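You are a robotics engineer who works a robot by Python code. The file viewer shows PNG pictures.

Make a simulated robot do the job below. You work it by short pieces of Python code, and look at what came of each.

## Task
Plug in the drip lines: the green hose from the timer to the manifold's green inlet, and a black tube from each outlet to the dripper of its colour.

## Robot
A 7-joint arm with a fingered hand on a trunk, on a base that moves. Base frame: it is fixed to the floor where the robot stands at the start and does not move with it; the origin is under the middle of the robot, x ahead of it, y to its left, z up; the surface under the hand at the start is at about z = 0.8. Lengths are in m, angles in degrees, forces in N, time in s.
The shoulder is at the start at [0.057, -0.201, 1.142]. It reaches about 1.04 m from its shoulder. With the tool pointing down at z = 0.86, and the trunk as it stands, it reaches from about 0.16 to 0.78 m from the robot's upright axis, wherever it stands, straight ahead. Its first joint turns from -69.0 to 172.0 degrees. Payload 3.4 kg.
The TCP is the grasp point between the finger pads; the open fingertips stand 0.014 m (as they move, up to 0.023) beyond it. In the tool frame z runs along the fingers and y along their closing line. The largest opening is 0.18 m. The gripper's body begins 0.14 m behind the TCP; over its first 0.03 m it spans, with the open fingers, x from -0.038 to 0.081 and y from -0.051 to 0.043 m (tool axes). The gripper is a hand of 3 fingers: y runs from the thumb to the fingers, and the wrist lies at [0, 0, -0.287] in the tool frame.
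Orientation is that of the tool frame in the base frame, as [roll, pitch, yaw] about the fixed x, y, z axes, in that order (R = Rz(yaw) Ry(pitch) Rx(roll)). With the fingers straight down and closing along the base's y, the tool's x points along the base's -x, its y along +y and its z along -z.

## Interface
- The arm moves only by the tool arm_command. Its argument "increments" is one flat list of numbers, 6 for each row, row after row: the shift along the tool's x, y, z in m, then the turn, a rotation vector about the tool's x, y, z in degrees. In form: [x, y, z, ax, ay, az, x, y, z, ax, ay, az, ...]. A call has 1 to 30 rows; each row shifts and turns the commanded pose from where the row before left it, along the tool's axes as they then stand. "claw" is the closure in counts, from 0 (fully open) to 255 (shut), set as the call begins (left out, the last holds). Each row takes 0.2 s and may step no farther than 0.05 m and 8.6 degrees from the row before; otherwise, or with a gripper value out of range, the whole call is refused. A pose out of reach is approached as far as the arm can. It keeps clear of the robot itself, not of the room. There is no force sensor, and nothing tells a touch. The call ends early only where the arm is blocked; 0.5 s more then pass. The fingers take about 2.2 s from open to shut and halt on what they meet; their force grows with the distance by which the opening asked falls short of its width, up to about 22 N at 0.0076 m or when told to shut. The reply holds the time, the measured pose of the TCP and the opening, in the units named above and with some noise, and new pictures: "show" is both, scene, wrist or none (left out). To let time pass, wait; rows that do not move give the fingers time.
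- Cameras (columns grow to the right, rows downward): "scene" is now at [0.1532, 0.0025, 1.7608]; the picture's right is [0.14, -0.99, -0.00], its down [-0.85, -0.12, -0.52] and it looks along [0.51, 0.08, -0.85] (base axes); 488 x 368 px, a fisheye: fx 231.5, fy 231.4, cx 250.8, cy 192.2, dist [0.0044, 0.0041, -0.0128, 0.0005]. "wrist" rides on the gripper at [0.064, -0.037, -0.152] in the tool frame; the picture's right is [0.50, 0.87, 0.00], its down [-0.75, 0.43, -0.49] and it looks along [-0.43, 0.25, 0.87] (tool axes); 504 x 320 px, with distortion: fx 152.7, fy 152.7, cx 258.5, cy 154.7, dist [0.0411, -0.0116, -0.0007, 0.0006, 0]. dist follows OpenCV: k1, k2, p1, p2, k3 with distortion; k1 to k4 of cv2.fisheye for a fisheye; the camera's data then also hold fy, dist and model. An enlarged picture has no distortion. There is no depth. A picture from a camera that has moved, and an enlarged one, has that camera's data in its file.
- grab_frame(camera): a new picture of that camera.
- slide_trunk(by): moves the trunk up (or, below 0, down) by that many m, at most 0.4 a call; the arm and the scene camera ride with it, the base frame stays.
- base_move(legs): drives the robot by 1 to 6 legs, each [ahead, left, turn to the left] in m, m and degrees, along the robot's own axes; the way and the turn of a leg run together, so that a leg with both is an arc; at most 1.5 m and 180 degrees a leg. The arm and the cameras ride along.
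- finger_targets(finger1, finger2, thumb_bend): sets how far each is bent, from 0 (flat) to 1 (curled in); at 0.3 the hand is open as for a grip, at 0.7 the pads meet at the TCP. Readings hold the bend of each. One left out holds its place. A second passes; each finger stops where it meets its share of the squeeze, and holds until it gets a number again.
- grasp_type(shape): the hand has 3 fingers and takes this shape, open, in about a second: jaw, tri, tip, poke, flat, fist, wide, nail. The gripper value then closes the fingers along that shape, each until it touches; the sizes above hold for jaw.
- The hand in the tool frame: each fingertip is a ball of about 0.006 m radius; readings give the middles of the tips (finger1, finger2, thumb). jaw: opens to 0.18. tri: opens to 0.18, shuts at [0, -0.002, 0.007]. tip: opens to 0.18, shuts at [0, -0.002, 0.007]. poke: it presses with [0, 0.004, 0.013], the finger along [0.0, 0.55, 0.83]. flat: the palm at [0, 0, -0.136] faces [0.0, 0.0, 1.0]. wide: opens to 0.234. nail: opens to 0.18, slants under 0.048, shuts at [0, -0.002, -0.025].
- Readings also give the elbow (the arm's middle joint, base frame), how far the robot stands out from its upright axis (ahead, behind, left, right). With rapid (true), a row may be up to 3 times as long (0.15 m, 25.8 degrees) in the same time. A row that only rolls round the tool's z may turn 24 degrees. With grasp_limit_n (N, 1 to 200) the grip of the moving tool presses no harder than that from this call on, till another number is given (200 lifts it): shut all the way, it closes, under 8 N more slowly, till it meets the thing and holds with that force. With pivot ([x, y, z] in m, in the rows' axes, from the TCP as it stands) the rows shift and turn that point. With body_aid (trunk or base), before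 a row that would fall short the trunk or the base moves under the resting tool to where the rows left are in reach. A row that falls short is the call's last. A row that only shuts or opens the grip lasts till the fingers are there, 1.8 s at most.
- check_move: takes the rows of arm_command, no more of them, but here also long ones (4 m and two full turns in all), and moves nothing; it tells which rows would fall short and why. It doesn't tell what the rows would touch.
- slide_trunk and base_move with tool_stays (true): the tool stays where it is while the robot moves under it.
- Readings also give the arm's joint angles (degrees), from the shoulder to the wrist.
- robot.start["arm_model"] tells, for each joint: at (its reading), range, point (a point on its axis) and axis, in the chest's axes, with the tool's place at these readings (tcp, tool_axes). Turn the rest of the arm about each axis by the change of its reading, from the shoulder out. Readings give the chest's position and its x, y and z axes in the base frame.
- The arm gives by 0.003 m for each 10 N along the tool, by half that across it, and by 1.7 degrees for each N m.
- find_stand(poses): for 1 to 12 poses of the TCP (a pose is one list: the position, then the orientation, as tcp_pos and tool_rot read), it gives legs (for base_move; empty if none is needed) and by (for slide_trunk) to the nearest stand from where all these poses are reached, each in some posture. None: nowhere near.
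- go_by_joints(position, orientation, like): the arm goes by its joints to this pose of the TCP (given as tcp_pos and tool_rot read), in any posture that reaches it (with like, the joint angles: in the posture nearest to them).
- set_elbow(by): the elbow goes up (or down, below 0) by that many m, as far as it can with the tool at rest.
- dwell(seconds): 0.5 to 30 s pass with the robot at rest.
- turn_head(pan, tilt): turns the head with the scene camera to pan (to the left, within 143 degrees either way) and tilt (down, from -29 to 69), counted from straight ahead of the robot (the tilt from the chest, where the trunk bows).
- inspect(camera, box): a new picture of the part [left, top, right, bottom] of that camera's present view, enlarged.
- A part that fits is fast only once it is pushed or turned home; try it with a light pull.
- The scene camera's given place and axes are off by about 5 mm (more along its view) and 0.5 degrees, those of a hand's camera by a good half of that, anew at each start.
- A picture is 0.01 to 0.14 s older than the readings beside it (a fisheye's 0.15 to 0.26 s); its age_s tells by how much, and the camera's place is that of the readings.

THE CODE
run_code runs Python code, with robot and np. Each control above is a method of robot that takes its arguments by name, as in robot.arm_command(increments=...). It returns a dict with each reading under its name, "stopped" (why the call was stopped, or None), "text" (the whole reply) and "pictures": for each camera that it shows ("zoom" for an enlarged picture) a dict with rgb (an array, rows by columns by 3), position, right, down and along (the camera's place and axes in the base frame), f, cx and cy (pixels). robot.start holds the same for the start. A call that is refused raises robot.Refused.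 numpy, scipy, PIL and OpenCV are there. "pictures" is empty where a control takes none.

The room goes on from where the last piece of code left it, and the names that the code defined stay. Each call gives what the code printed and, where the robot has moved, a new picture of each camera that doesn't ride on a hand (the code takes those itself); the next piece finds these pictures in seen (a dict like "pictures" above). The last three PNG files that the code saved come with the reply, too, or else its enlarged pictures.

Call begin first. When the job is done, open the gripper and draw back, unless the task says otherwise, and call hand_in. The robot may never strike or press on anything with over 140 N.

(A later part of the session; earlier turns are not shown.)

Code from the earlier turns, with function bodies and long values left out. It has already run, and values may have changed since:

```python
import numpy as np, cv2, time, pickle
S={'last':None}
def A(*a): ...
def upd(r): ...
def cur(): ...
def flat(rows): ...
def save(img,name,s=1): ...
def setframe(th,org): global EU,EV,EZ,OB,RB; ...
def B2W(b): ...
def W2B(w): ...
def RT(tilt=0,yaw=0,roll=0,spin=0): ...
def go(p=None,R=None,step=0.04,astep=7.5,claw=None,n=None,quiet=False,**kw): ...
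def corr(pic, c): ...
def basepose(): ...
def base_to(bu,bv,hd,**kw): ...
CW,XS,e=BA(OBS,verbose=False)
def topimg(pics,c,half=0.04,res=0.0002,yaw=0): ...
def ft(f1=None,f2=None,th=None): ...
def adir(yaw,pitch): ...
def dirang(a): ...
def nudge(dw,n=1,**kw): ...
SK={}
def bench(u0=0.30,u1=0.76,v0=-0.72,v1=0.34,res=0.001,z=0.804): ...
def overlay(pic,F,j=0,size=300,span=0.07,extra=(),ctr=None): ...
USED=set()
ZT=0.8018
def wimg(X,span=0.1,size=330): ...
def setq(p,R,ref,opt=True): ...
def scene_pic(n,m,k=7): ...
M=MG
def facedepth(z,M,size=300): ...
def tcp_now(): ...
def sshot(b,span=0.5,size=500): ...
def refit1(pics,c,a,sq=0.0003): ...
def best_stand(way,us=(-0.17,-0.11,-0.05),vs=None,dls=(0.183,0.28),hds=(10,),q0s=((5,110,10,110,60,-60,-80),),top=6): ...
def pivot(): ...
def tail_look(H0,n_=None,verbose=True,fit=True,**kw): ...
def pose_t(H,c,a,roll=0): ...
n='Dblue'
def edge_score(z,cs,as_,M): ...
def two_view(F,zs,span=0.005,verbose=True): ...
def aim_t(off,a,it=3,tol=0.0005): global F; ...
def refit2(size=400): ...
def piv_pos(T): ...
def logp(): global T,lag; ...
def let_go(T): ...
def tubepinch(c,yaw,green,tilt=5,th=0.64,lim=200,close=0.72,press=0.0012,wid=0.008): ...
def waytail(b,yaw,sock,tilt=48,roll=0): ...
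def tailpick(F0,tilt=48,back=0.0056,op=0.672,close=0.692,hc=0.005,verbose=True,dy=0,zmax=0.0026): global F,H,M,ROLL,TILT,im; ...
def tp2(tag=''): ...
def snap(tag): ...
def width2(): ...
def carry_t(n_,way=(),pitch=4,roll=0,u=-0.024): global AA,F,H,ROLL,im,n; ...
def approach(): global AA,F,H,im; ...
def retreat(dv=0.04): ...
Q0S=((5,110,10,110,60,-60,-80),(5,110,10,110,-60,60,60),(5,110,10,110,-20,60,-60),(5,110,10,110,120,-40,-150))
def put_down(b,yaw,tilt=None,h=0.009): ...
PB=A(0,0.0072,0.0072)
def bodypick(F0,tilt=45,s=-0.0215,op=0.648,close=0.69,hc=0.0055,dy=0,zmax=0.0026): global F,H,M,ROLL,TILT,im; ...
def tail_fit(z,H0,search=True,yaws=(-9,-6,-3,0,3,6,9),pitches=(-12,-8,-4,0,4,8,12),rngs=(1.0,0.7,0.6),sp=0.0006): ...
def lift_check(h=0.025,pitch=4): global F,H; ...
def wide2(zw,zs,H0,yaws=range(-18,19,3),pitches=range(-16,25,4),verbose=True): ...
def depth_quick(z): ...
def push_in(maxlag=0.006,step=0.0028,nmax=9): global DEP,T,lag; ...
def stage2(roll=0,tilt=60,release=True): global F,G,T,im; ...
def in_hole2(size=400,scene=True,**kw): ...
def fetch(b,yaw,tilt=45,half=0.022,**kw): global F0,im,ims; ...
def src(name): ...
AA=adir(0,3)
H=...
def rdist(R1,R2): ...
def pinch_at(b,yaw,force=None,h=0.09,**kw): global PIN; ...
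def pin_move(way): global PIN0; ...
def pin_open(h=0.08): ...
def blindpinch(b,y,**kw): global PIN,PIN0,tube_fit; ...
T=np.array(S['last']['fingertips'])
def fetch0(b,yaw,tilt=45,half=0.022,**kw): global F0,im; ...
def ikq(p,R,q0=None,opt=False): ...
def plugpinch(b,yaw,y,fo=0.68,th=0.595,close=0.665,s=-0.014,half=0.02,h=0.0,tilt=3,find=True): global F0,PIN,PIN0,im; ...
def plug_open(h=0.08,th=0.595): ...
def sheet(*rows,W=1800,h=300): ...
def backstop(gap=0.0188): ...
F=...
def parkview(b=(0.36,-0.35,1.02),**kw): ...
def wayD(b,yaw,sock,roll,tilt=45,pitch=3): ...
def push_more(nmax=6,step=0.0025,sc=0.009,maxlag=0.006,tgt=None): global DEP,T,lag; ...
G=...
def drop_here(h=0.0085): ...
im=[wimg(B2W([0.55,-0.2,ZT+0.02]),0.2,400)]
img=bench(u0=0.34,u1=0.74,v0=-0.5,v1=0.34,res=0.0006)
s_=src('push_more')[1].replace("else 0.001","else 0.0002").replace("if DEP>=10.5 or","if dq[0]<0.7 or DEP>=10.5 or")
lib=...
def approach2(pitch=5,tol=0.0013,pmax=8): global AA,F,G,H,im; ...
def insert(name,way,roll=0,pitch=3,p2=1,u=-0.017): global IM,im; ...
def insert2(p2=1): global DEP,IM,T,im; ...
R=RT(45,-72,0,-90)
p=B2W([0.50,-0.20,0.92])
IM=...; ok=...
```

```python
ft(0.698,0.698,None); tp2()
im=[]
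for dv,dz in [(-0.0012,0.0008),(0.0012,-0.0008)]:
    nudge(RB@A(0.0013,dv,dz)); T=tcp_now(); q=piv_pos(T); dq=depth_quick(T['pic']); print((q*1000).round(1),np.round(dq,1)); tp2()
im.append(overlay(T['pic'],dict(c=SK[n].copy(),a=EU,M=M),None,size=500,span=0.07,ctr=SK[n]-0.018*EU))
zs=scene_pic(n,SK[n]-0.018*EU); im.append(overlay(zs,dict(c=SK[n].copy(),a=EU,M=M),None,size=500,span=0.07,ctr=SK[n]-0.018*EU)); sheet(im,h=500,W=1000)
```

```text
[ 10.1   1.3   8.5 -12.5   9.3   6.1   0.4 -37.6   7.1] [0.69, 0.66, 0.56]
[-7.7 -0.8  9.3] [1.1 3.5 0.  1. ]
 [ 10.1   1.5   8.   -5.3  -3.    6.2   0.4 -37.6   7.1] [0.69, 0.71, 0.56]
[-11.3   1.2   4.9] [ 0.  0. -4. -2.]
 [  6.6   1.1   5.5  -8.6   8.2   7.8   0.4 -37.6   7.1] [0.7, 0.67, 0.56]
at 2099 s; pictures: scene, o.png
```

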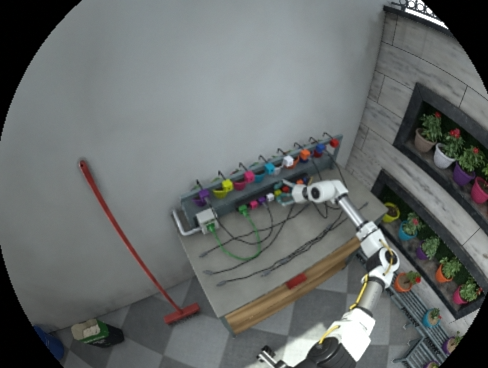

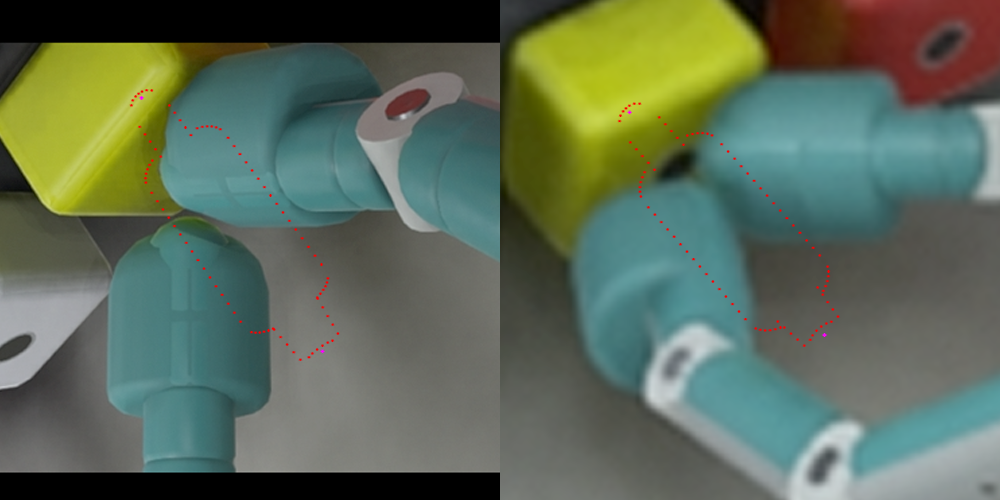

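```python
nudge(-0.03*EU+0.02*EZ,3); ft(0.618,0.618,0.56); nudge(-0.06*EU+0.07*EZ,3)
w=robot.grab_frame(camera='wrist')['pictures']['wrist']; wc=corr(w,CW)
img,_=topimg([wc],B2W([0.62,-0.23,ZT+0.006]),0.12,0.0004)
b_=bench(u0=0.34,u1=0.74,v0=-0.4,v1=0.34,res=0.0007)
sheet([img,b_],h=571,W=1700)
```

```text
at 2102 s; pictures: scene, o.png
```

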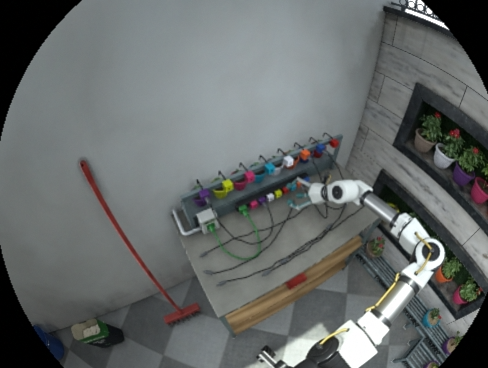

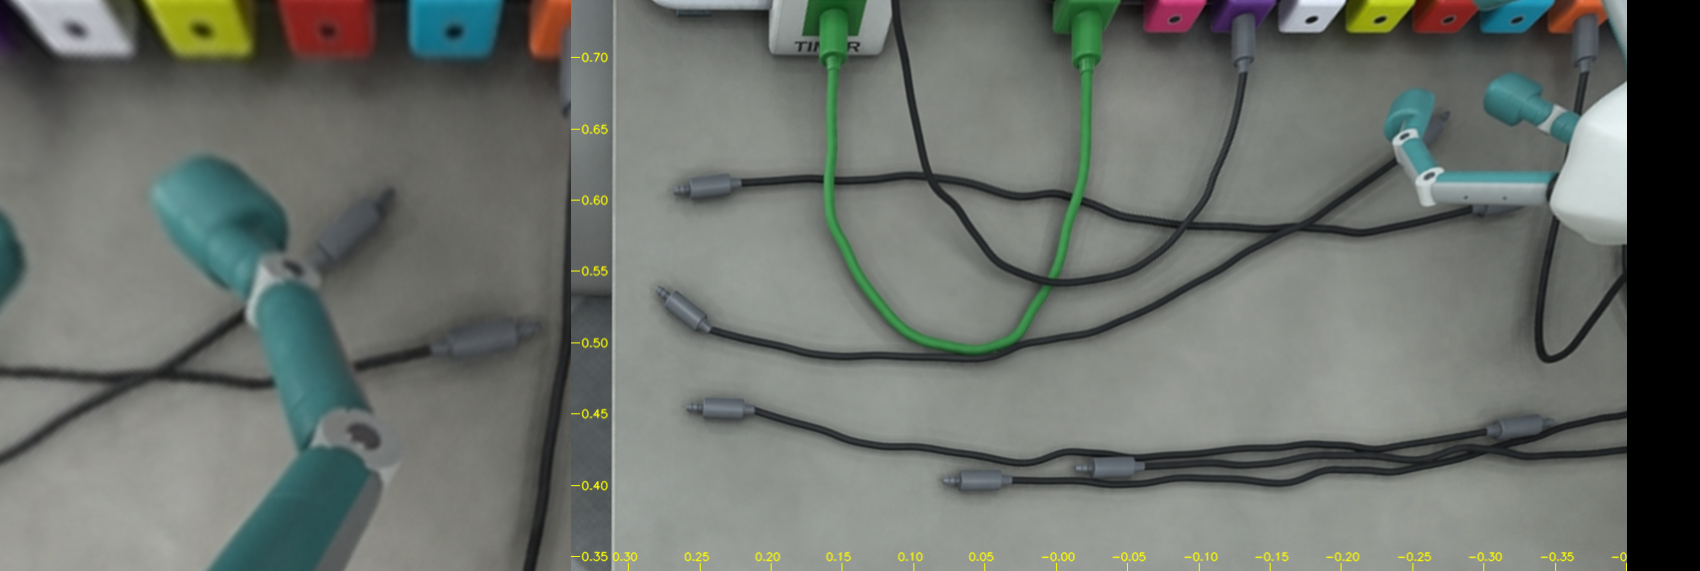

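```python
lib=r'''
def push_more(nmax=9,step=0.0022,sc=0.011,maxlag=0.006,tgt=None,front=0.0135,wig=0.0007):
    global T,lag,DEP
    T=tcp_now(); t0=T['tcp'][0].copy(); e=np.clip(F['e'],-0.0035,0.0035); tgt=A(0,-0.8*e[1],-0.8*e[2]) if tgt is None else tgt; cum=max(S['lag'],0); q=piv_pos(T); d0=[]
    for i in range(nmax):
        ev,ez=(tgt-q)[1:]; s_=step if np.hypot(ev,ez)<0.0025 else 0.0002
        d=A(s_,0.7*ev*(abs(ev)>0.0005),0.8*ez*(abs(ez)>0.0005))
        if s_>0.001 and i>=2 and wig>0:
            R=cur()[1]; ws=[A(0,wig,wig),A(0,-2*wig,0),A(0,0,-2*wig),A(0,wig,wig)]; upd(robot.arm_command(increments=flat([list(R.T@RB@(d/4+w_))+[0,0,0] for w_ in ws])))
        else: nudge(RB@d)
        cum+=s_; T=tcp_now(); lag=cum-(T['tcp'][0]-t0)@EU; q=piv_pos(T); tp=np.array(S['last']['fingertips'])[:2]; dq=depth_quick(T['pic']); DEP=dq[1]; d0.append(DEP)
        print('  cmd %.1f lag %.1f piv'%(cum*1000,lag*1000),(q*1000).round(1),(tp*1000).round().ravel(),'depth',np.round(dq,1))
        w=tp[0,0]-tp[1,0]
        if dq[0]<0.7 or DEP>=10.5 or lag>maxlag or abs(tp[0,1]-tp[1,1])>sc or w<0.0175 or q[0]+(M['nose']-DEP/1000)>-front: break
        if len(d0)>=2 and min(d0[-2:])>=6.5: break
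    S['lag']=lag; im.append(overlay(T['pic'],dict(c=SK[n].copy(),a=EU,M=M),None,size=400,span=0.07,ctr=SK[n]-0.018*EU)); return q
'''
open('lib43.py','w').write(lib); exec(lib)
R=RT(45,-47,0,-90); p=B2W([0.59,-0.20,0.91]); r=go(p,R,step=0.03); print(r['ok'],S['last']['joint angles'])
ok=fetch0((0.645,-0.259),-47,half=0.035,s=-0.0215); print(ok,S['last']['joint angles'])
if ok: ok=lift_check(h=0.02,pitch=3); print(ok)
IM=im[-2:]
if ok and abs(F['inh'][0])<13: ok=insert('Myellow',[([0.655,-0.235,0.845],-25,3,0)]); print(ok)
sheet(IM)
```

```text
True [-9.0, 146.5, -14.6, 100.0, -93.5, 37.2, 96.7]
hunt [ 0.651 -0.266  0.809] -47 1.96
bodypick err mm: s 0.9 y -0.6 z 1.4 [66] plug z 7.5 [[0.016, 0.0079, 0.0069], [-0.0177, 0.0093, 0.007]]
   now s 0.4 y -1.0 z 1.9 [[0.0169, 0.0093, 0.0064], [-0.0173, 0.009, 0.0084]]
a [ 11.1   6.1   7.2 -11.9   5.6   7.    0.4 -37.6   7.1] [0.67, 0.67, 0.56]
b z 816.3 [ 11.3   4.4   9.2 -10.7   5.2   8.4   0.4 -37.6   7.1] [0.67, 0.67, 0.56]
True [-23.5, 131.3, -2.9, 87.8, -107.4, 39.9, 96.8]
2116.5  ang [-43.    3.8] inhand [ 3.6 44.9] e [-4.5 -1.3 -0.7] [45] rms 0.58 sc 1.73 piv [-0.3  6.2  8. ]
width 22.3 [ 10.8   6.2   8.6 -11.5   6.2   7.4   0.4 -37.6   7.1] [0.67, 0.67, 0.56]
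True
True width 22.3 [-16.1, 141.1, -27.5, 90.2, -112.4, -11.2, 79.9]
2118.8 holes 5 True tip [-17.   -0.1  -1. ] ang [0.1 4.5] inhand [ 3.4 43.3] e [-4.5 -1.3 -0.7] [35] rms 0.60 sc 1.75 piv [-0.3  6.2  8. ]
two views: t [2.  0.5] sc 1.73 [35, 50] rms 0.60 tip [-15.8   0.6  -2.2] [-0.1  5.3] e [-3.5 -0.5 -2.5] sd [0.07 0.05 0.08 0.19 0.32]
 [ 10.8   6.2   8.6 -11.5   6.2   7.4   0.4 -37.6   7.1] [0.67, 0.67, 0.56]
  aim [-5.7 -0.2  0.4] [-0.1  1.3] 5 True
two views: t [0. 2.] sc 1.52 [30, 38] rms 0.66 tip [-5.3  0.1 -0. ] [-0.2  1.9] e [-3.2 -0.2 -3.3] sd [0.07 0.06 0.1  0.2  0.33]
 [ 10.8   6.2   8.6 -11.5   6.2   7.4   0.4 -37.6   7.1] [0.67, 0.67, 0.56]
  cmd 2.2 lag 1.3 piv [-34.1   0.3   2.6] [ 11.   8.   8. -11.   8.   8.] depth [ 1.2  1.5  0.  -2. ]
  cmd 4.4 lag 1.6 piv [-32.7  -0.7   1.7] [ 11.   8.   8. -10.  10.   8.] depth [ 1.2  2.   2.  -2. ]
  cmd 6.6 lag 2.4 piv [-32.2   0.3   1.6] [ 11.   9.   9. -10.  10.   7.] depth [1.1 4.  0.  1. ]
  cmd 8.8 lag 2.7 piv [-30.3  -0.5   2.5] [ 11.   9.   9. -10.  10.   7.] depth [ 0.9  5.   2.  -2. ]
  cmd 11.0 lag 3.2 piv [-28.6   0.8   3.2] [ 10.   9.   9. -11.  10.   8.] depth [ 0.9  8.  -2.   4. ]
  cmd 13.2 lag 2.7 piv [-25.9   0.1   1.7] [10.  9.  9. -9. 11.  8.] depth [0.9 6.5 0.  1. ]
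True
at 2127 s; pictures: scene, o.png
```

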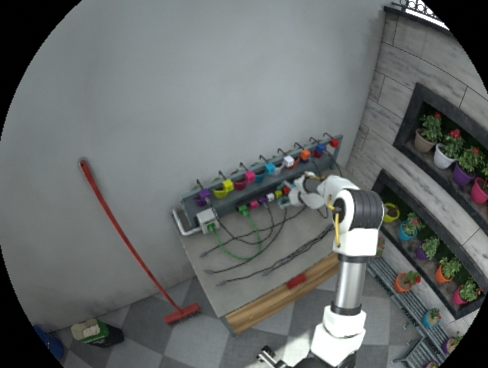

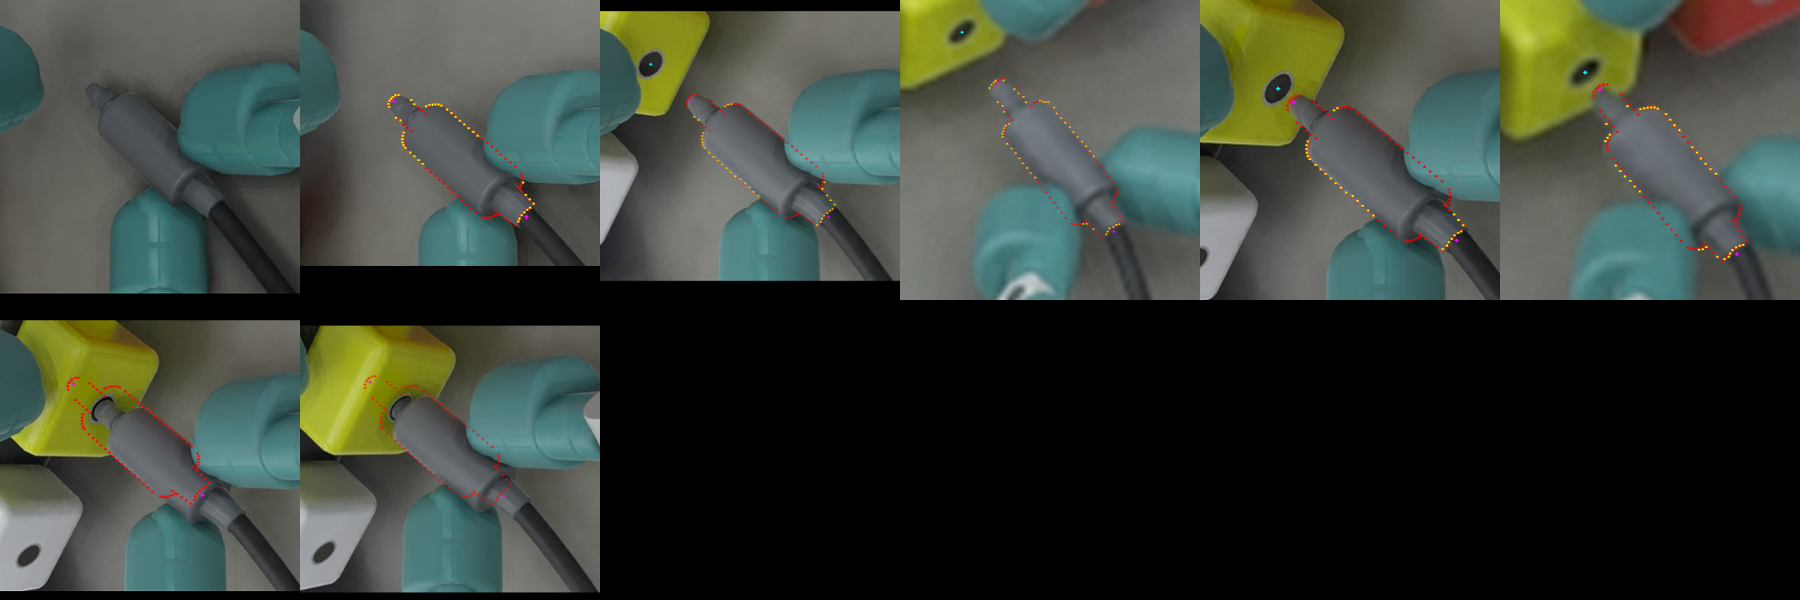

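```python
G=stage2(); print(G['gap'],S['last']['joint angles']); sheet(im)
```

```text
in hole [ 1.5  5.5  0.  -2. ] [31, 44] rms 0.77 gap 5.2 tip [6.6 0.1 0.1] [-0.4 -0.1]
pinch err [ 0.3 -0.6 -0.1] 1
 [  7.8   3.4   7.   -6.2   3.7   7.3   0.2 -36.    6.4] [0.69, 0.69, 0.57]
  cmd 2.8 lag 1.0 piv [-38.9  -0.5   1. ] [ 9.  4.  7. -7.  4.  6.] depth [ 0.8 12.   0.  -2. ]
  cmd 5.6 lag 1.4 piv [-37.3   0.3  -0.2] [ 9.  5.  7. -7.  6.  6.] depth [ 0.8 12.5  0.  -2. ]
in hole [ 1.5  4.   2.  -2. ] [30, 22] rms 0.75 gap 5.5 tip [ 6.3 -0.   0.3] [0.7 1.4]
0.005544848476517824 [7.0, 114.2, -22.6, 97.1, -144.8, 6.5, 82.0]
at 2141 s; pictures: scene, o.png
```

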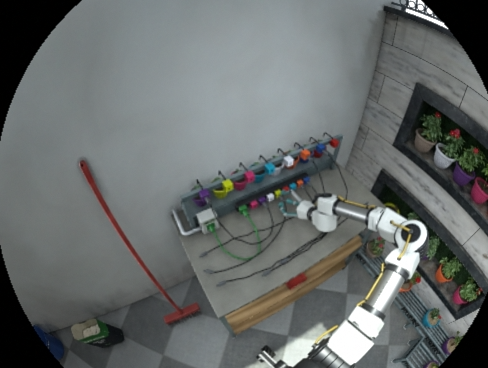

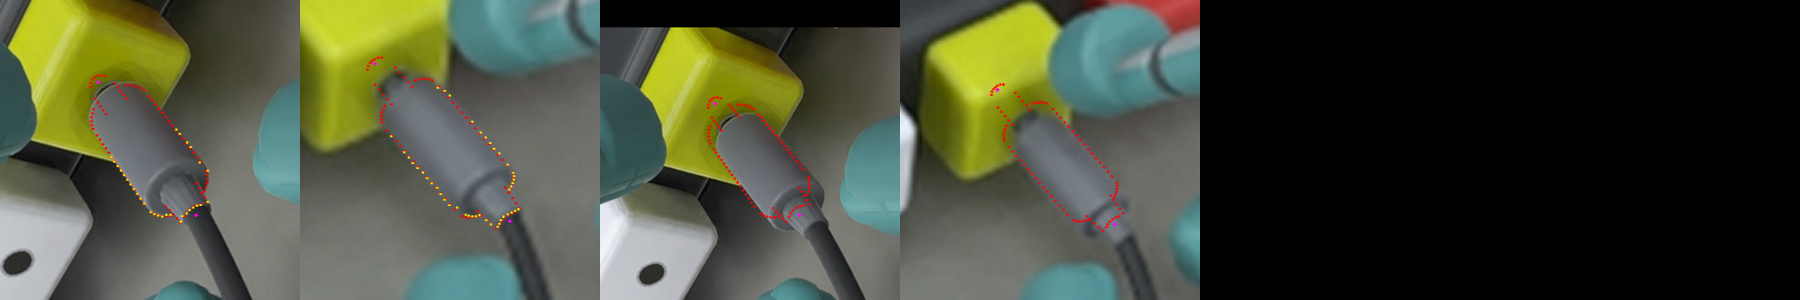

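```python
s_=src('stage2')[1].replace("nh=nh+1 if dq[1]>=10.5 else 0","nh=nh+1 if (dq[1]>=10.5 and q[0]>-0.0338) else 0").replace("for i in range(8):","for i in range(9):")
open('lib44.py','w').write(s_); exec(s_)
G=stage2(release=False); print(G['gap'],S['last']['joint angles']); sheet(im)
```

```text
in hole [1.4 7.5 0.  4. ] [29, 41] rms 0.67 gap 4.7 tip [7.1 0.3 0.1] [0.5 2.4]
pinch err [-1.  -0.   0.4] 1
 [  7.9   2.9   7.8  -8.2   4.2   7.3   0.2 -36.    6.4] [0.69, 0.69, 0.57]
  cmd 2.8 lag 2.1 piv [-37.   -0.3  -0.1] [ 8.  3.  8. -8.  4.  8.] depth [ 0.7 12.   0.   1. ]
  cmd 5.6 lag 2.8 piv [-36.1  -0.4  -2. ] [ 9.  6.  8. -8.  6.  8.] depth [ 0.9 11.5  2.  -2. ]
  cmd 6.6 lag 2.6 piv [-35.    0.1   1.2] [ 8.  6.  9. -9.  6.  7.] depth [ 0.7 12.5  0.  -2. ]
  cmd 9.4 lag 3.1 piv [-33.7  -0.2  -1.4] [ 7.  7.  7. -9.  7.  8.] depth [ 0.7 12.5 -2.   4. ]
  cmd 12.2 lag 5.3 piv [-32.   -0.3   1.2] [ 9.  5.  7. -9.  4.  8.] depth [ 0.5  0.  -4.   1. ]
  cmd 15.0 lag 6.0 piv [-31.2  -0.3  -0.7] [ 9.  8.  7. -8.  8.  8.] depth [ 0.7 11.   0.  -2. ]
  cmd 17.8 lag 7.6 piv [-31.4   0.2  -0.3] [  8.   9.   7. -10.   8.   6.] depth [ 0.7 11.   0.  -2. ]
in hole [ 1.4 12.5  0.   4. ] [24, 19] rms 0.63 gap -0.1 tip [11.9  0.5  0.5] [1.1 2.7]
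-7.672937095769268e-05 [4.4, 114.9, -20.4, 95.5, -142.3, 6.0, 80.0]
at 2153 s; pictures: scene, o.png
```

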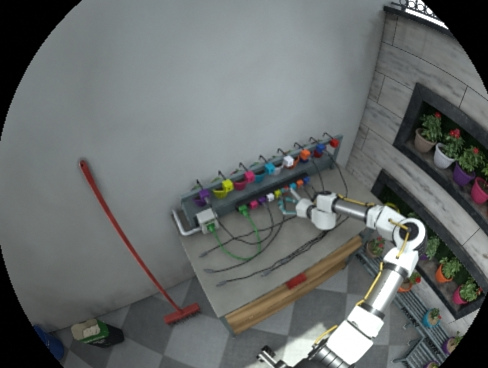

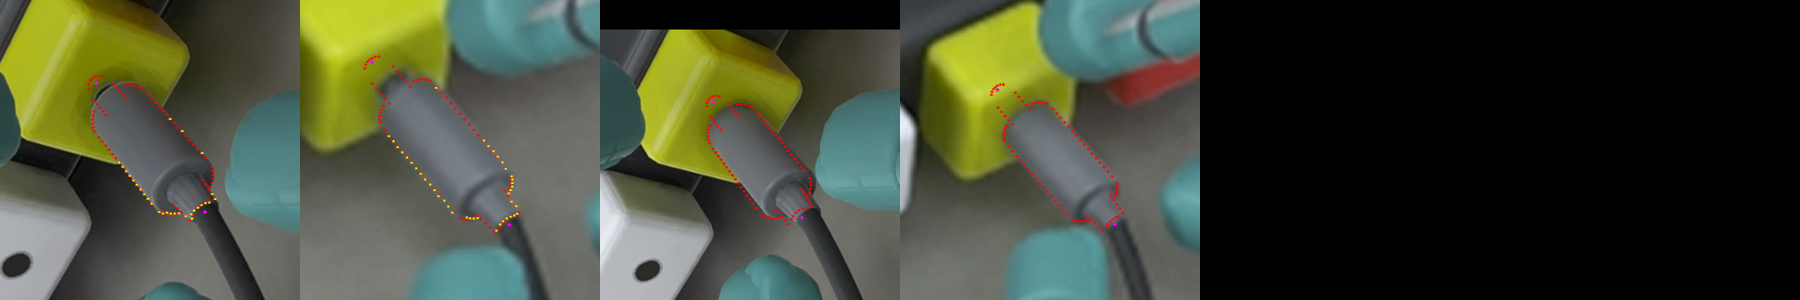

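```python
USED.add('Myellow')
nudge(-0.02*EU+0.05*EZ,3); nudge(-0.06*EU+0.08*EZ,3)
ok=setq(B2W([0.40,-0.2,1.03]),RT(25,0,0,-90),[20,115,-10,95,-70,75,10])
parkview((0.32,-0.3,1.05))
img=bench(u0=0.34,u1=0.74,v0=-0.5,v1=0.34,res=0.0006); save(img,'o.png')
```

```text
setq [ 70. 119. -42. 101. -71.  80.   1.] e 0.000 m 28 zmin 0.99 umax 0.58 0.33
t 2157.9 p [0.4251, -0.1364, 1.0294] rot [-155.4, -0.1, -81.2] w 0.0319 q [68.4, 120.2, -40.3, 101.9, -70.6, 80.1, 1.7] base [-0.1552, 0.2852, 18.7] trunk [-0.186, 0.356]
True [67.6, 125.0, -43.2, 86.6, -66.5, 92.6, -16.7]
at 2159 s; pictures: scene, o.png
```

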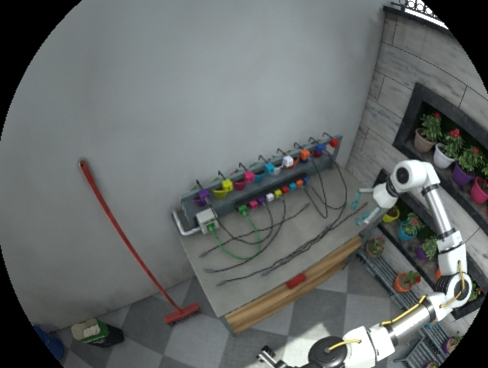

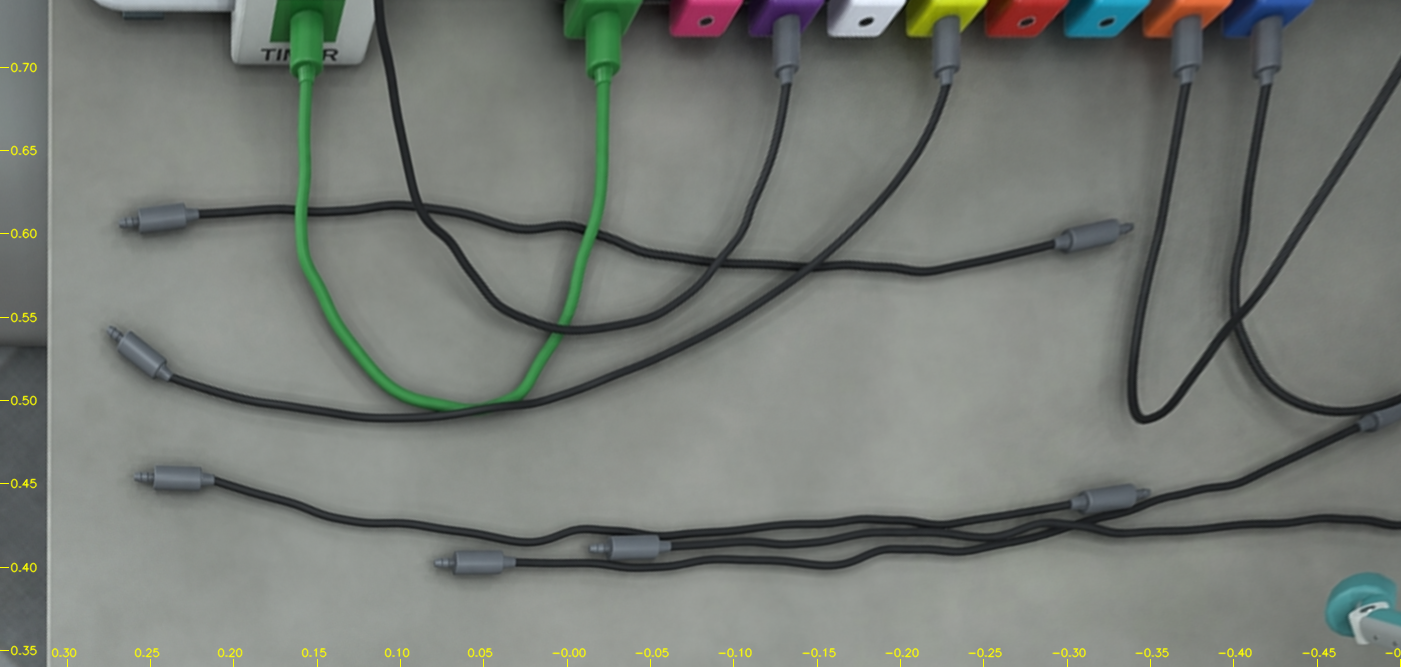

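```python
r=go(B2W([0.42,-0.05,1.03]),RT(25,30,0,-90),step=0.04)
res=best_stand(wayD((0.527,0.254),52,'Dyellow',35),us=(-0.11,),vs=(0.37,0.44),dls=(0.183,),q0s=list(Q0S)+[(8,80,9,103,-71,59,-40)],top=4)
base_to(-0.11,0.44,10); print(basepose())
ok=setq(B2W([0.49,0.20,0.92]),RT(45,55,0,-90),[8,80,9,103,-71,59,-40])
if ok:
    ok=fetch0((0.527,0.254),52,tilt=43,half=0.035,s=-0.0215,dy=3,th=0.545); print(ok,S['last']['joint angles'])
    if ok: ok=lift_check(h=0.02,pitch=3); print(ok)
    IM=im[-2:]; sheet(im)
```

```text
33 (-0.11, 0.44, 10, 0.183) elbow v -0.12 [  5.  94.   2. 111. -66.  42. -32.] [ -6.  96.   3. 110. -63.  33. -38.] [ -7.  98.  27.  78. -54.  50.   7.]
33 (-0.11, 0.44, 10, 0.183) elbow v -0.12 [  5.  94.   1. 111. -66.  41. -33.] [ -6.  96.   3. 111. -63.  33. -38.] [ -7.  98.  26.  78. -54.  50.   7.]
30 (-0.11, 0.37, 10, 0.183) elbow v -0.19 [ 52.  77. -35. 114. -88.  55. -13.] [ 48.  77. -37. 113. -90.  49. -15.] [ 59.  71. -12.  85. -91.  71.  26.]
29 (-0.11, 0.37, 10, 0.183) elbow v -0.19 [-18. 107.  19. 115. -65.  28. -23.] [-26. 108.  19. 114. -66.  21. -25.] [ -1. 105.  14.  87. -51.  40.  14.]
base [-0.1089  0.436  10.33  ]
[-0.11    0.4311  9.83  ]
setq [ -2.  76.  29. 110. -75.  69. -33.] e 0.000 m 34 zmin 0.92 umax 0.49 0.38
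t 2168.2 p [0.4532, 0.2733, 0.9202] rot [-135.1, 0.0, -26.0] w 0.0319 q [0.4, 74.8, 27.7, 110.1, -76.5, 70.8, -31.8] base [-0.1766, 0.4121, 18.7] trunk [-0.187, 0.356]
hunt [0.535 0.265 0.809] 56 1.73
bodypick err mm: s -0.2 y -2.0 z 0.2 [66] plug z 5.7 [[0.0175, 0.0089, 0.0065], [-0.0158, 0.0097, 0.0067]]
a [ 15.5   7.9   6.8 -13.5   6.7   7.9  -1.  -42.3   7.3] [0.65, 0.66, 0.54]
b z 819.0 [ 12.6   8.    7.   -9.1   8.2   8.5  -1.  -42.3   7.3] [0.66, 0.67, 0.54]
True [17.8, 75.7, -4.4, 109.0, -83.3, 56.8, -30.5]
2180.6  ang [60.9 13. ] inhand [ 5.9 34.8] e [-0.1  1.1 -0.8] [18] rms 1.20 sc 0.48 piv [-3.1 -2.1  6.6]
width 21.8 [  7.8  -6.6   5.1 -14.    2.4   8.   -1.  -42.3   7.3] [0.71, 0.67, 0.54]
False
at 2181 s; pictures: scene, o.png
```

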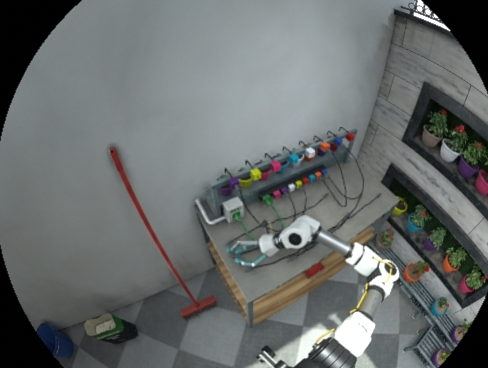

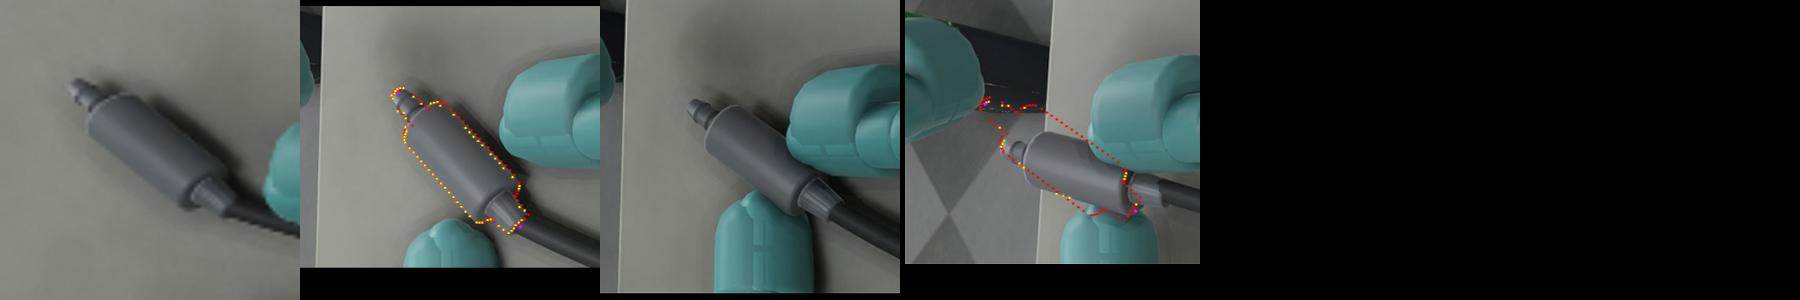

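```python
s_=src('bodypick')[1].replace("hc=0.0055","hc=0.0044")
i0=s_.index("    if ez>0.0009 and min"); i1=s_.index("\n",i0)
s_=s_[:i0]+'''    for j in range(2):
        T=np.array(S['last']['fingertips']); ez=(ez+cur()[0][2]-pose(c,yaw,0)[0][2])/2
        if ez>0.0008 and T[:2,1].mean()>0.0072: nudge(-min(ez+0.0003,0.002)*EZ); G,es,ey,ez=look(0); print('   now s %.1f y %.1f z %.1f'%(es*1000,ey*1000,ez*1000),S['last']['fingertips'][:2])'''+s_[i1:]
s_=s_.replace("zmax=0.0026","zmax=0.0035")
lib=s_+r'''
def grip_ok():
    T=np.array(S['last']['fingertips']); y=T[:2,1]
    return F['sc']>0.8 and F['n'][0]>=20 and abs(F['inh'][0])<12.5 and 0.003<y.mean()<0.0105 and abs(y[0]-y[1])<0.0045 and 0.0205<width2()<0.0265
def undo_pick():
    go(PICK[0]+0.001*EZ,PICK[1],step=0.008); ft(0.655,0.655,None); ft(0.618,0.618,None); nudge(0.012*EZ,2)
def grab(b,yaw,tries=1,half=0.04,**kw):
    global PICK,IM
    for t in range(tries):
        ok=fetch0(b,yaw,half=half,**kw)
        if not ok: IM=list(im); return False
        PICK=cur(); b=W2B(F['c']-0.014*F['a'])[:2]; yaw=dirang(F['a'])[0]
        lift_check(h=0.015,pitch=3); IM=im[-2:]
        if grip_ok(): return True
        print('bad grip'); undo_pick()
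    return False
'''
open('lib45.py','w').write(lib); exec(lib)
R=RT(43,59,0,-90); X=B2W([0.522,0.246,ZT+0.0065]); PICK=(X-R@PB,R); undo_pick()
ok=grab((0.525,0.256),65,tilt=43,s=-0.0205,th=0.545); print(ok); sheet(im)
```

```text
hunt [0.532 0.265 0.809] 73 1.59
bodypick err mm: s 0.2 y -0.6 z 1.2 [55] plug z 5.7 [[0.0168, 0.0087, 0.0072], [-0.0162, 0.0092, 0.0075]]
   now s -0.5 y -1.7 z 1.7 [[0.0168, 0.0087, 0.0072], [-0.0157, 0.0083, 0.0067]]
   now s 0.7 y -0.7 z 0.4 [[0.0168, 0.007, 0.0064], [-0.0163, 0.0068, 0.0065]]
a [  9.1   7.7   9.  -12.4   8.1   5.7  -0.9 -41.8   7. ] [0.67, 0.66, 0.54]
b z 817.5 [  9.3   5.8   9.6 -12.6  10.    4.7  -0.9 -41.8   7. ] [0.68, 0.66, 0.54]
2198.5  ang [81.4 11.8] inhand [ 8.8 35.2] e [-4.8  0.  -0.9] [15] rms 1.33 sc 0.59 piv [-1.4  6.9  8.7]
width 17.9 [  7.5  -0.5   9.8 -10.4  14.3   7.6  -0.9 -41.8   7. ] [0.69, 0.66, 0.54]
bad grip
False
at 2204 s; pictures: scene, o.png
```

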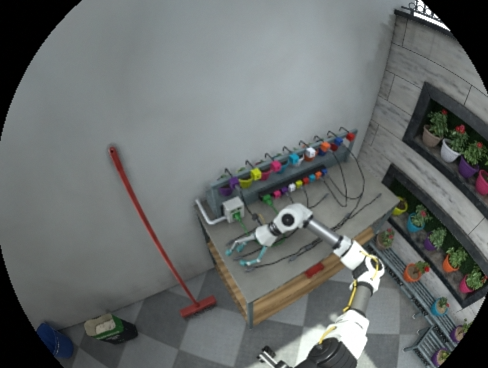

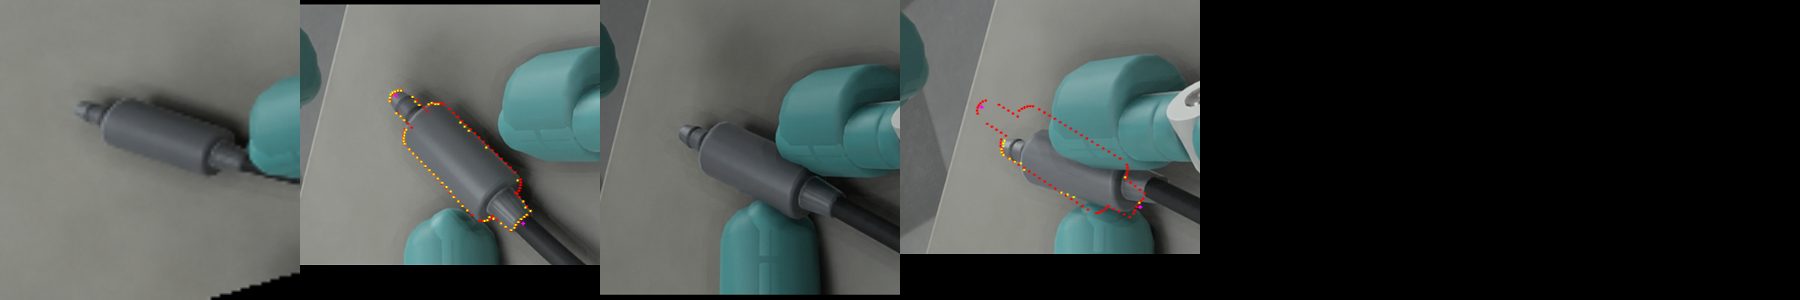

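```python
im=[sshot([0.5,0.22,0.82],0.25,500)]
nudge(0.05*EZ-0.05*adir(70,0),3)
w=robot.grab_frame(camera='wrist')['pictures']['wrist']; wc=corr(w,CW)
img,_=topimg([wc],B2W([0.5,0.2,ZT+0.005]),0.125,0.0005); sheet(im+[img],h=500,W=1200)
```

```text
at 2205 s; pictures: scene, o.png
```

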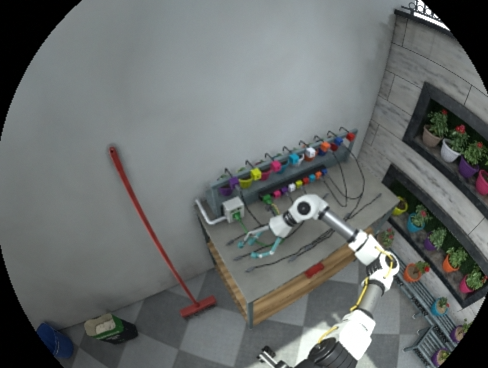

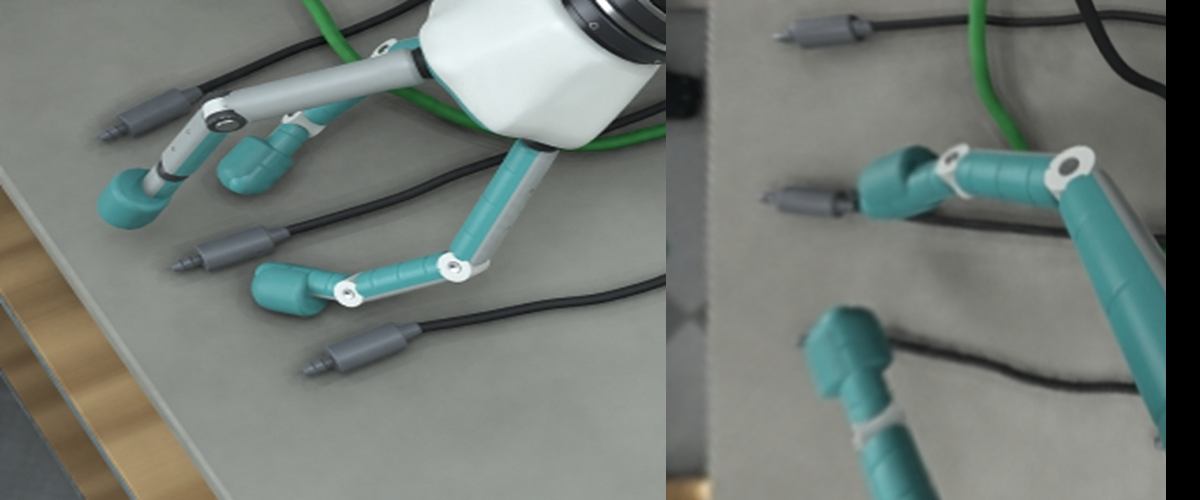

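```python
ok=grab((0.524,0.256),84,tilt=45,s=-0.021,th=0.55); print(ok,S['last']['joint angles']); sheet(im)
```

```text
hunt [0.525 0.267 0.809] 84 1.84
bodypick err mm: s -0.1 y 0.5 z 1.6 [69] plug z 6.3 [[0.0171, 0.0094, 0.0067], [-0.0164, 0.0083, 0.0068]]
   now s -0.1 y -0.1 z 1.4 [[0.0166, 0.0081, 0.0064], [-0.0162, 0.0076, 0.0063]]
   now s -0.1 y 0.0 z -0.6 [[0.0153, 0.0058, 0.0066], [-0.0162, 0.0072, 0.0069]]
a [ 11.5  10.    5.  -10.6   7.6   7.6   0.6 -39.7   7.2] [0.66, 0.67, 0.55]
b z 817.9 [ 13.2   5.9   6.2 -10.1   7.7   6.4   0.6 -39.7   7.2] [0.67, 0.68, 0.55]
2216.9  ang [88.   3.5] inhand [ 3.2 45.4] e [-5.2 -0.9  0.3] [46] rms 0.79 sc 1.84 piv [ 1.4 13.7  7.6]
width 22.9 [ 12.9  13.5   7.9 -10.   13.9   7.4   0.6 -39.7   7.2] [0.65, 0.66, 0.55]
bad grip
False [42.6, 64.9, -19.8, 87.2, -70.6, 83.3, -68.1]
at 2221 s; pictures: scene, o.png
```

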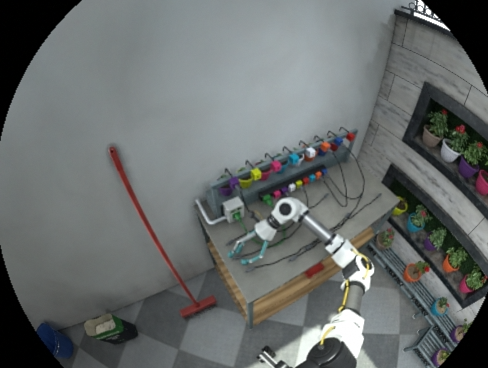

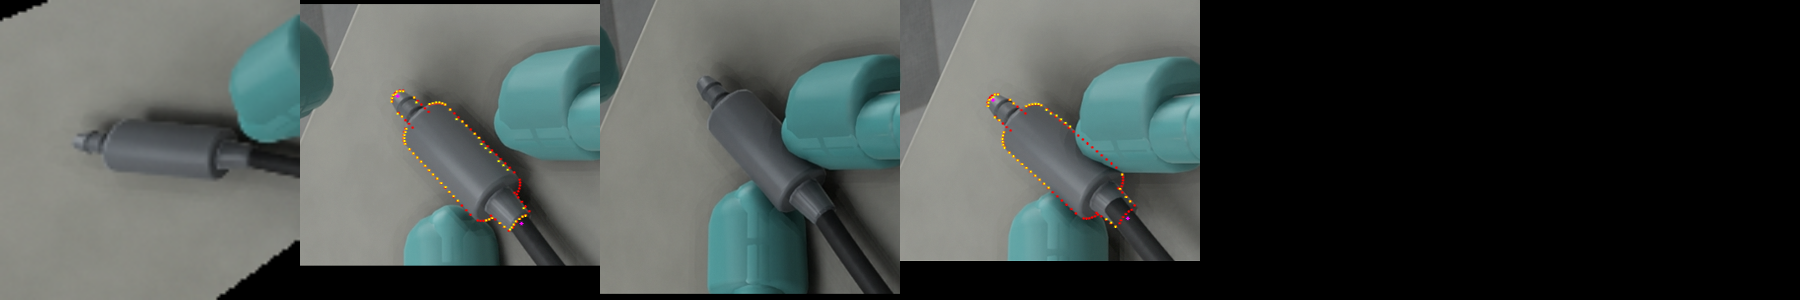

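```python
def grip_ok():
    T=np.array(S['last']['fingertips']); y=T[:2,1]
    return F['sc']>0.8 and F['n'][0]>=20 and abs(F['inh'][0])<12.5 and 0.003<y.mean()<0.0155 and abs(y[0]-y[1])<0.0045 and 0.0205<width2()<0.0265 and F['e'][0]>-0.0095
ok=grab((0.524,0.256),85,tries=2,tilt=45,s=-0.021,th=0.55); print(ok,S['last']['joint angles'])
if ok:
    ok=insert('Dyellow',[([0.53,0.23,0.87],65,5,5),([0.55,0.14,0.97],30,6,22),([0.61,0.058,1.025],5,6,35)],roll=35,pitch=5,p2=3); print(ok,S['last']['joint angles'])
sheet(IM)
```

```text
hunt [0.531 0.266 0.809] 81 1.81
bodypick err mm: s -0.3 y -0.8 z 1.7 [61] plug z 6.0 [[0.0172, 0.0079, 0.0072], [-0.0177, 0.0082, 0.0074]]
   now s -0.3 y 0.6 z 3.2 [[0.016, 0.0097, 0.0076], [-0.0168, 0.0101, 0.0074]]
   now s 0.9 y 0.5 z -0.0 [[0.0168, 0.0077, 0.0059], [-0.017, 0.0055, 0.0067]]
a [  9.9   6.6   9.1 -12.9   9.8   6.1   0.2 -39.7   7. ] [0.67, 0.66, 0.55]
b z 819.4 [  7.9   6.    9.3 -12.9   9.8   6.1   0.2 -39.7   7. ] [0.68, 0.66, 0.55]
OFF by 0.0085 m 0.7 deg 
2233.2  ang [93.3  0.6] inhand [13.4 47.6] e [-9.5  1.1 -0.5] [27] rms 1.11 sc 0.88 piv [-2.8  5.9  8. ]
width 21.7 [  8.1   1.5   8.4 -13.6  10.2   7.6   0.2 -39.7   7. ] [0.69, 0.65, 0.55]
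bad grip
hunt [0.531 0.26  0.809] 80 1.78
bodypick err mm: s 0.6 y 0.6 z 1.4 [68] plug z 5.2 [[0.0172, 0.0082, 0.0075], [-0.0166, 0.0092, 0.0068]]
   now s 0.9 y 0.8 z 3.1 [[0.0169, 0.0102, 0.0076], [-0.0169, 0.0098, 0.0079]]
   now s 1.5 y 1.0 z -0.2 [[0.0173, 0.0072, 0.0048], [-0.0169, 0.0072, 0.0063]]
a [ 10.7   7.5   8.8 -12.    7.4   8.9   0.2 -40.4   8.1] [0.67, 0.66, 0.55]
b z 816.9 [ 10.6   5.1   9.1 -11.7   5.3   9.1   0.2 -40.4   8.1] [0.67, 0.67, 0.55]
2249.2  ang [78.5  3.2] inhand [-1.1 44.5] e [-5.9 -1.1 -0.9] [45] rms 0.40 sc 1.69 piv [0.  4.9 7.4]
width 21.9 [ 11.    4.3   7.2 -10.9   5.4   7.7   0.2 -40.4   8.1] [0.67, 0.68, 0.55]
True [35.7, 67.7, -16.5, 89.9, -68.0, 76.2, -65.9]
True width 21.8 [-1.1, 86.8, 31.3, 86.6, -68.8, 53.7, 11.9]
2255.7 holes 1 True tip [-18.2  -2.1   3.9] ang [ 2.2 10.1] inhand [ 3.6 41.7] e [-5.6 -0.4 -1.1] [36] rms 0.87 sc 1.20 piv [0.  4.6 7.2]
two views: t [ 2.5 -2. ] sc 1.70 [33, 8] rms 0.61 tip [-17.9  -1.8   3.8] [ 1.7 10.4] e [-5.3  0.2 -1.4] sd [0.12 0.09 0.06 0.46 0.33]
 [ 10.9   3.9   6.8 -10.9   5.4   7.7   0.2 -40.4   8.1] [0.68, 0.68, 0.55]
  aim [-4.8  1.1  0. ] [0.  2.9] 1 True
two views: t [2.  2.5] sc 1.02 [32, 11] rms 0.59 tip [-4.6  1.8  0.1] [0.4 3.7] e [-5.1  0.6 -1.8] sd [0.1  0.09 0.06 0.43 0.29]
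two views: t [-1.   2.5] sc 1.13 [22, 6] rms 0.45 tip [-3.4  0.3 -0.1] [0.7 3.6] e [-5.9 -0.6 -1. ] sd [0.24 0.41 0.24 1.55 0.98]
scene poor
 [ 10.9   3.9   6.8 -10.9   5.4   7.7   0.2 -40.4   8.1] [0.68, 0.68, 0.55]
  cmd 2.2 lag 0.2 piv [-31.   -0.1   0.7] [ 10.   4.   7. -10.   5.   7.] depth [1.1 3.5 0.  4. ]
  cmd 4.4 lag 1.0 piv [-30.9   0.8  -0.5] [ 11.   6.   7. -10.   7.   6.] depth [ 1.1  3.5 -2.   4. ]
  cmd 6.6 lag 1.4 piv [-28.8   0.3  -0.1] [ 12.   5.   6. -10.   7.   6.] depth [ 1.1  5.  -2.   4. ]
  cmd 8.8 lag 2.4 piv [-27.9   0.5   0.3] [ 12.   5.   6. -10.   8.   7.] depth [ 1.3  5.5 -4.   4. ]
  cmd 11.0 lag 1.4 piv [-24.8   0.9   0.5] [ 12.   6.   7. -10.   8.   7.] depth [1.3 5.  0.  1. ]
  cmd 13.2 lag 0.4 piv [-21.1   0.5   1.5] [11.  6.  7. -9.  7.  7.] depth [ 1.   5.5 -2.   1. ]
  cmd 15.4 lag 1.4 piv [-20.9   0.2   0.6] [11.  7.  6. -9.  8.  7.] depth [ 1.3  6.5 -4.   4. ]
  cmd 17.6 lag 1.8 piv [-19.    0.3   0.2] [11.  7.  6. -9.  8.  7.] depth [1.3 5.5 2.  1. ]
True [-10.2, 102.1, 26.8, 77.3, -51.8, 50.1, 9.4]
at 2267 s; pictures: scene, o.png
```

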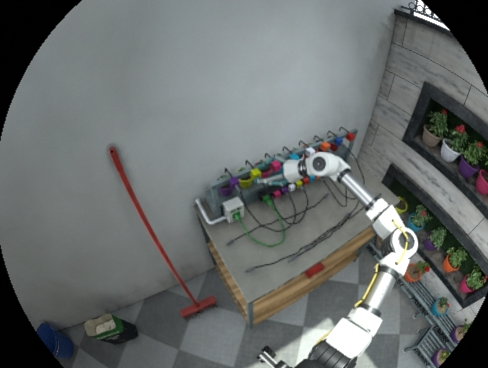

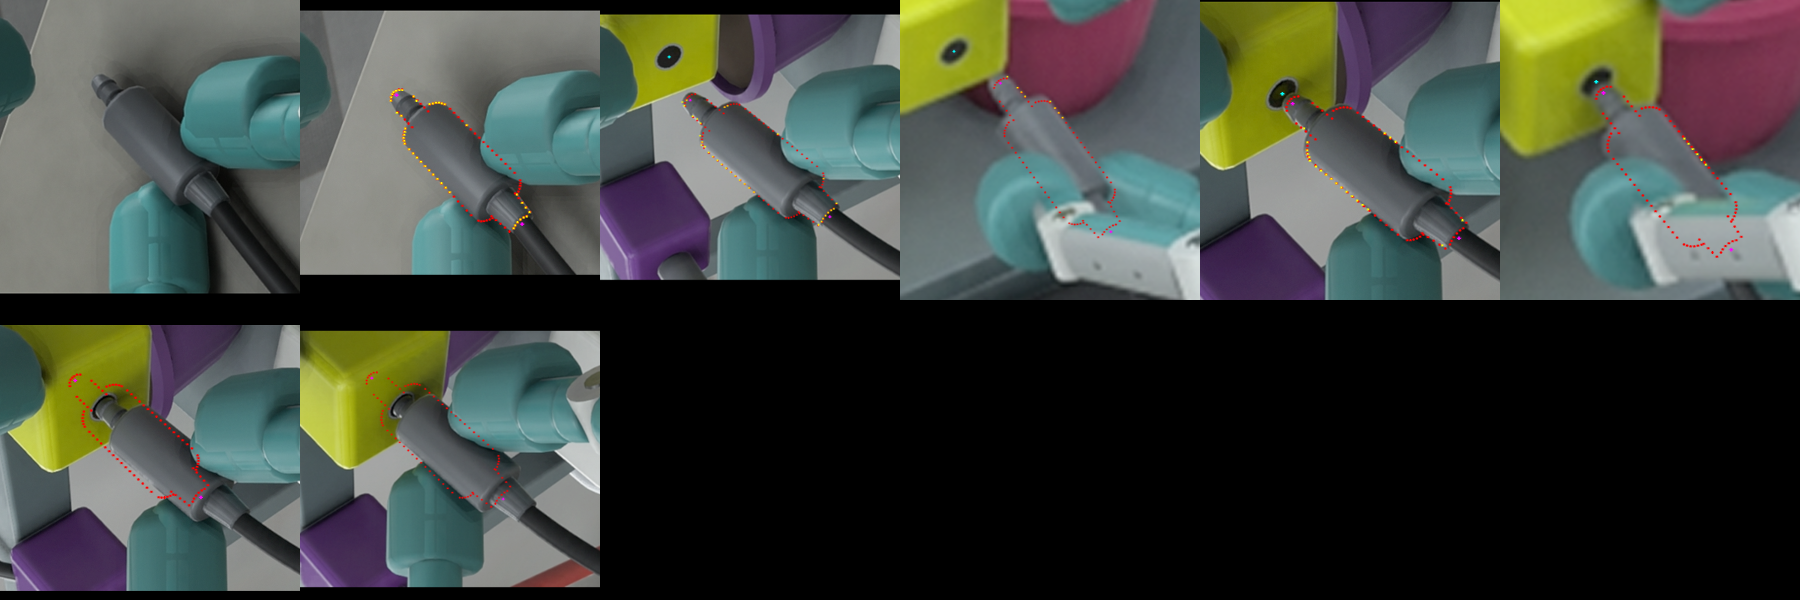

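```python
im=[]; push_more(nmax=1,front=0.009,step=0.002)
R=cur()[1]; wig=0.001; ws=[A(0,wig,wig),A(0,-2*wig,0),A(0,0,-2*wig),A(0,2*wig,0),A(0,-wig,wig)]; upd(robot.arm_command(increments=flat([list(R.T@RB@(A(0.0003,0,0)+w_))+[0,0,0] for w_ in ws])))
T=tcp_now(); print(piv_pos(T)*1000,depth_quick(T['pic'])); tp2()
im=[overlay(T['pic'],dict(c=SK[n]-(0.0118-d)*EU,a=EU,M=M),None,size=600,span=0.055,ctr=SK[n]-0.02*EU) for d in (0.005,0.007)]; sheet(im,h=600,W=1200)
```

```text
cmd 3.8 lag 1.4 piv [-16.7   0.6   0.7] [11.  7.  6. -9.  8.  7.] depth [ 1.4  6.5 -4.   4. ]
[-15.826    0.8359   0.1815] (np.float64(1.2419457622842296), np.float64(6.5), -2, 1)
 [ 11.9   7.2   7.5  -8.9   7.9   6.7   0.2 -40.4   8.1] [0.67, 0.68, 0.55]
at 2268 s; pictures: scene, o.png
```

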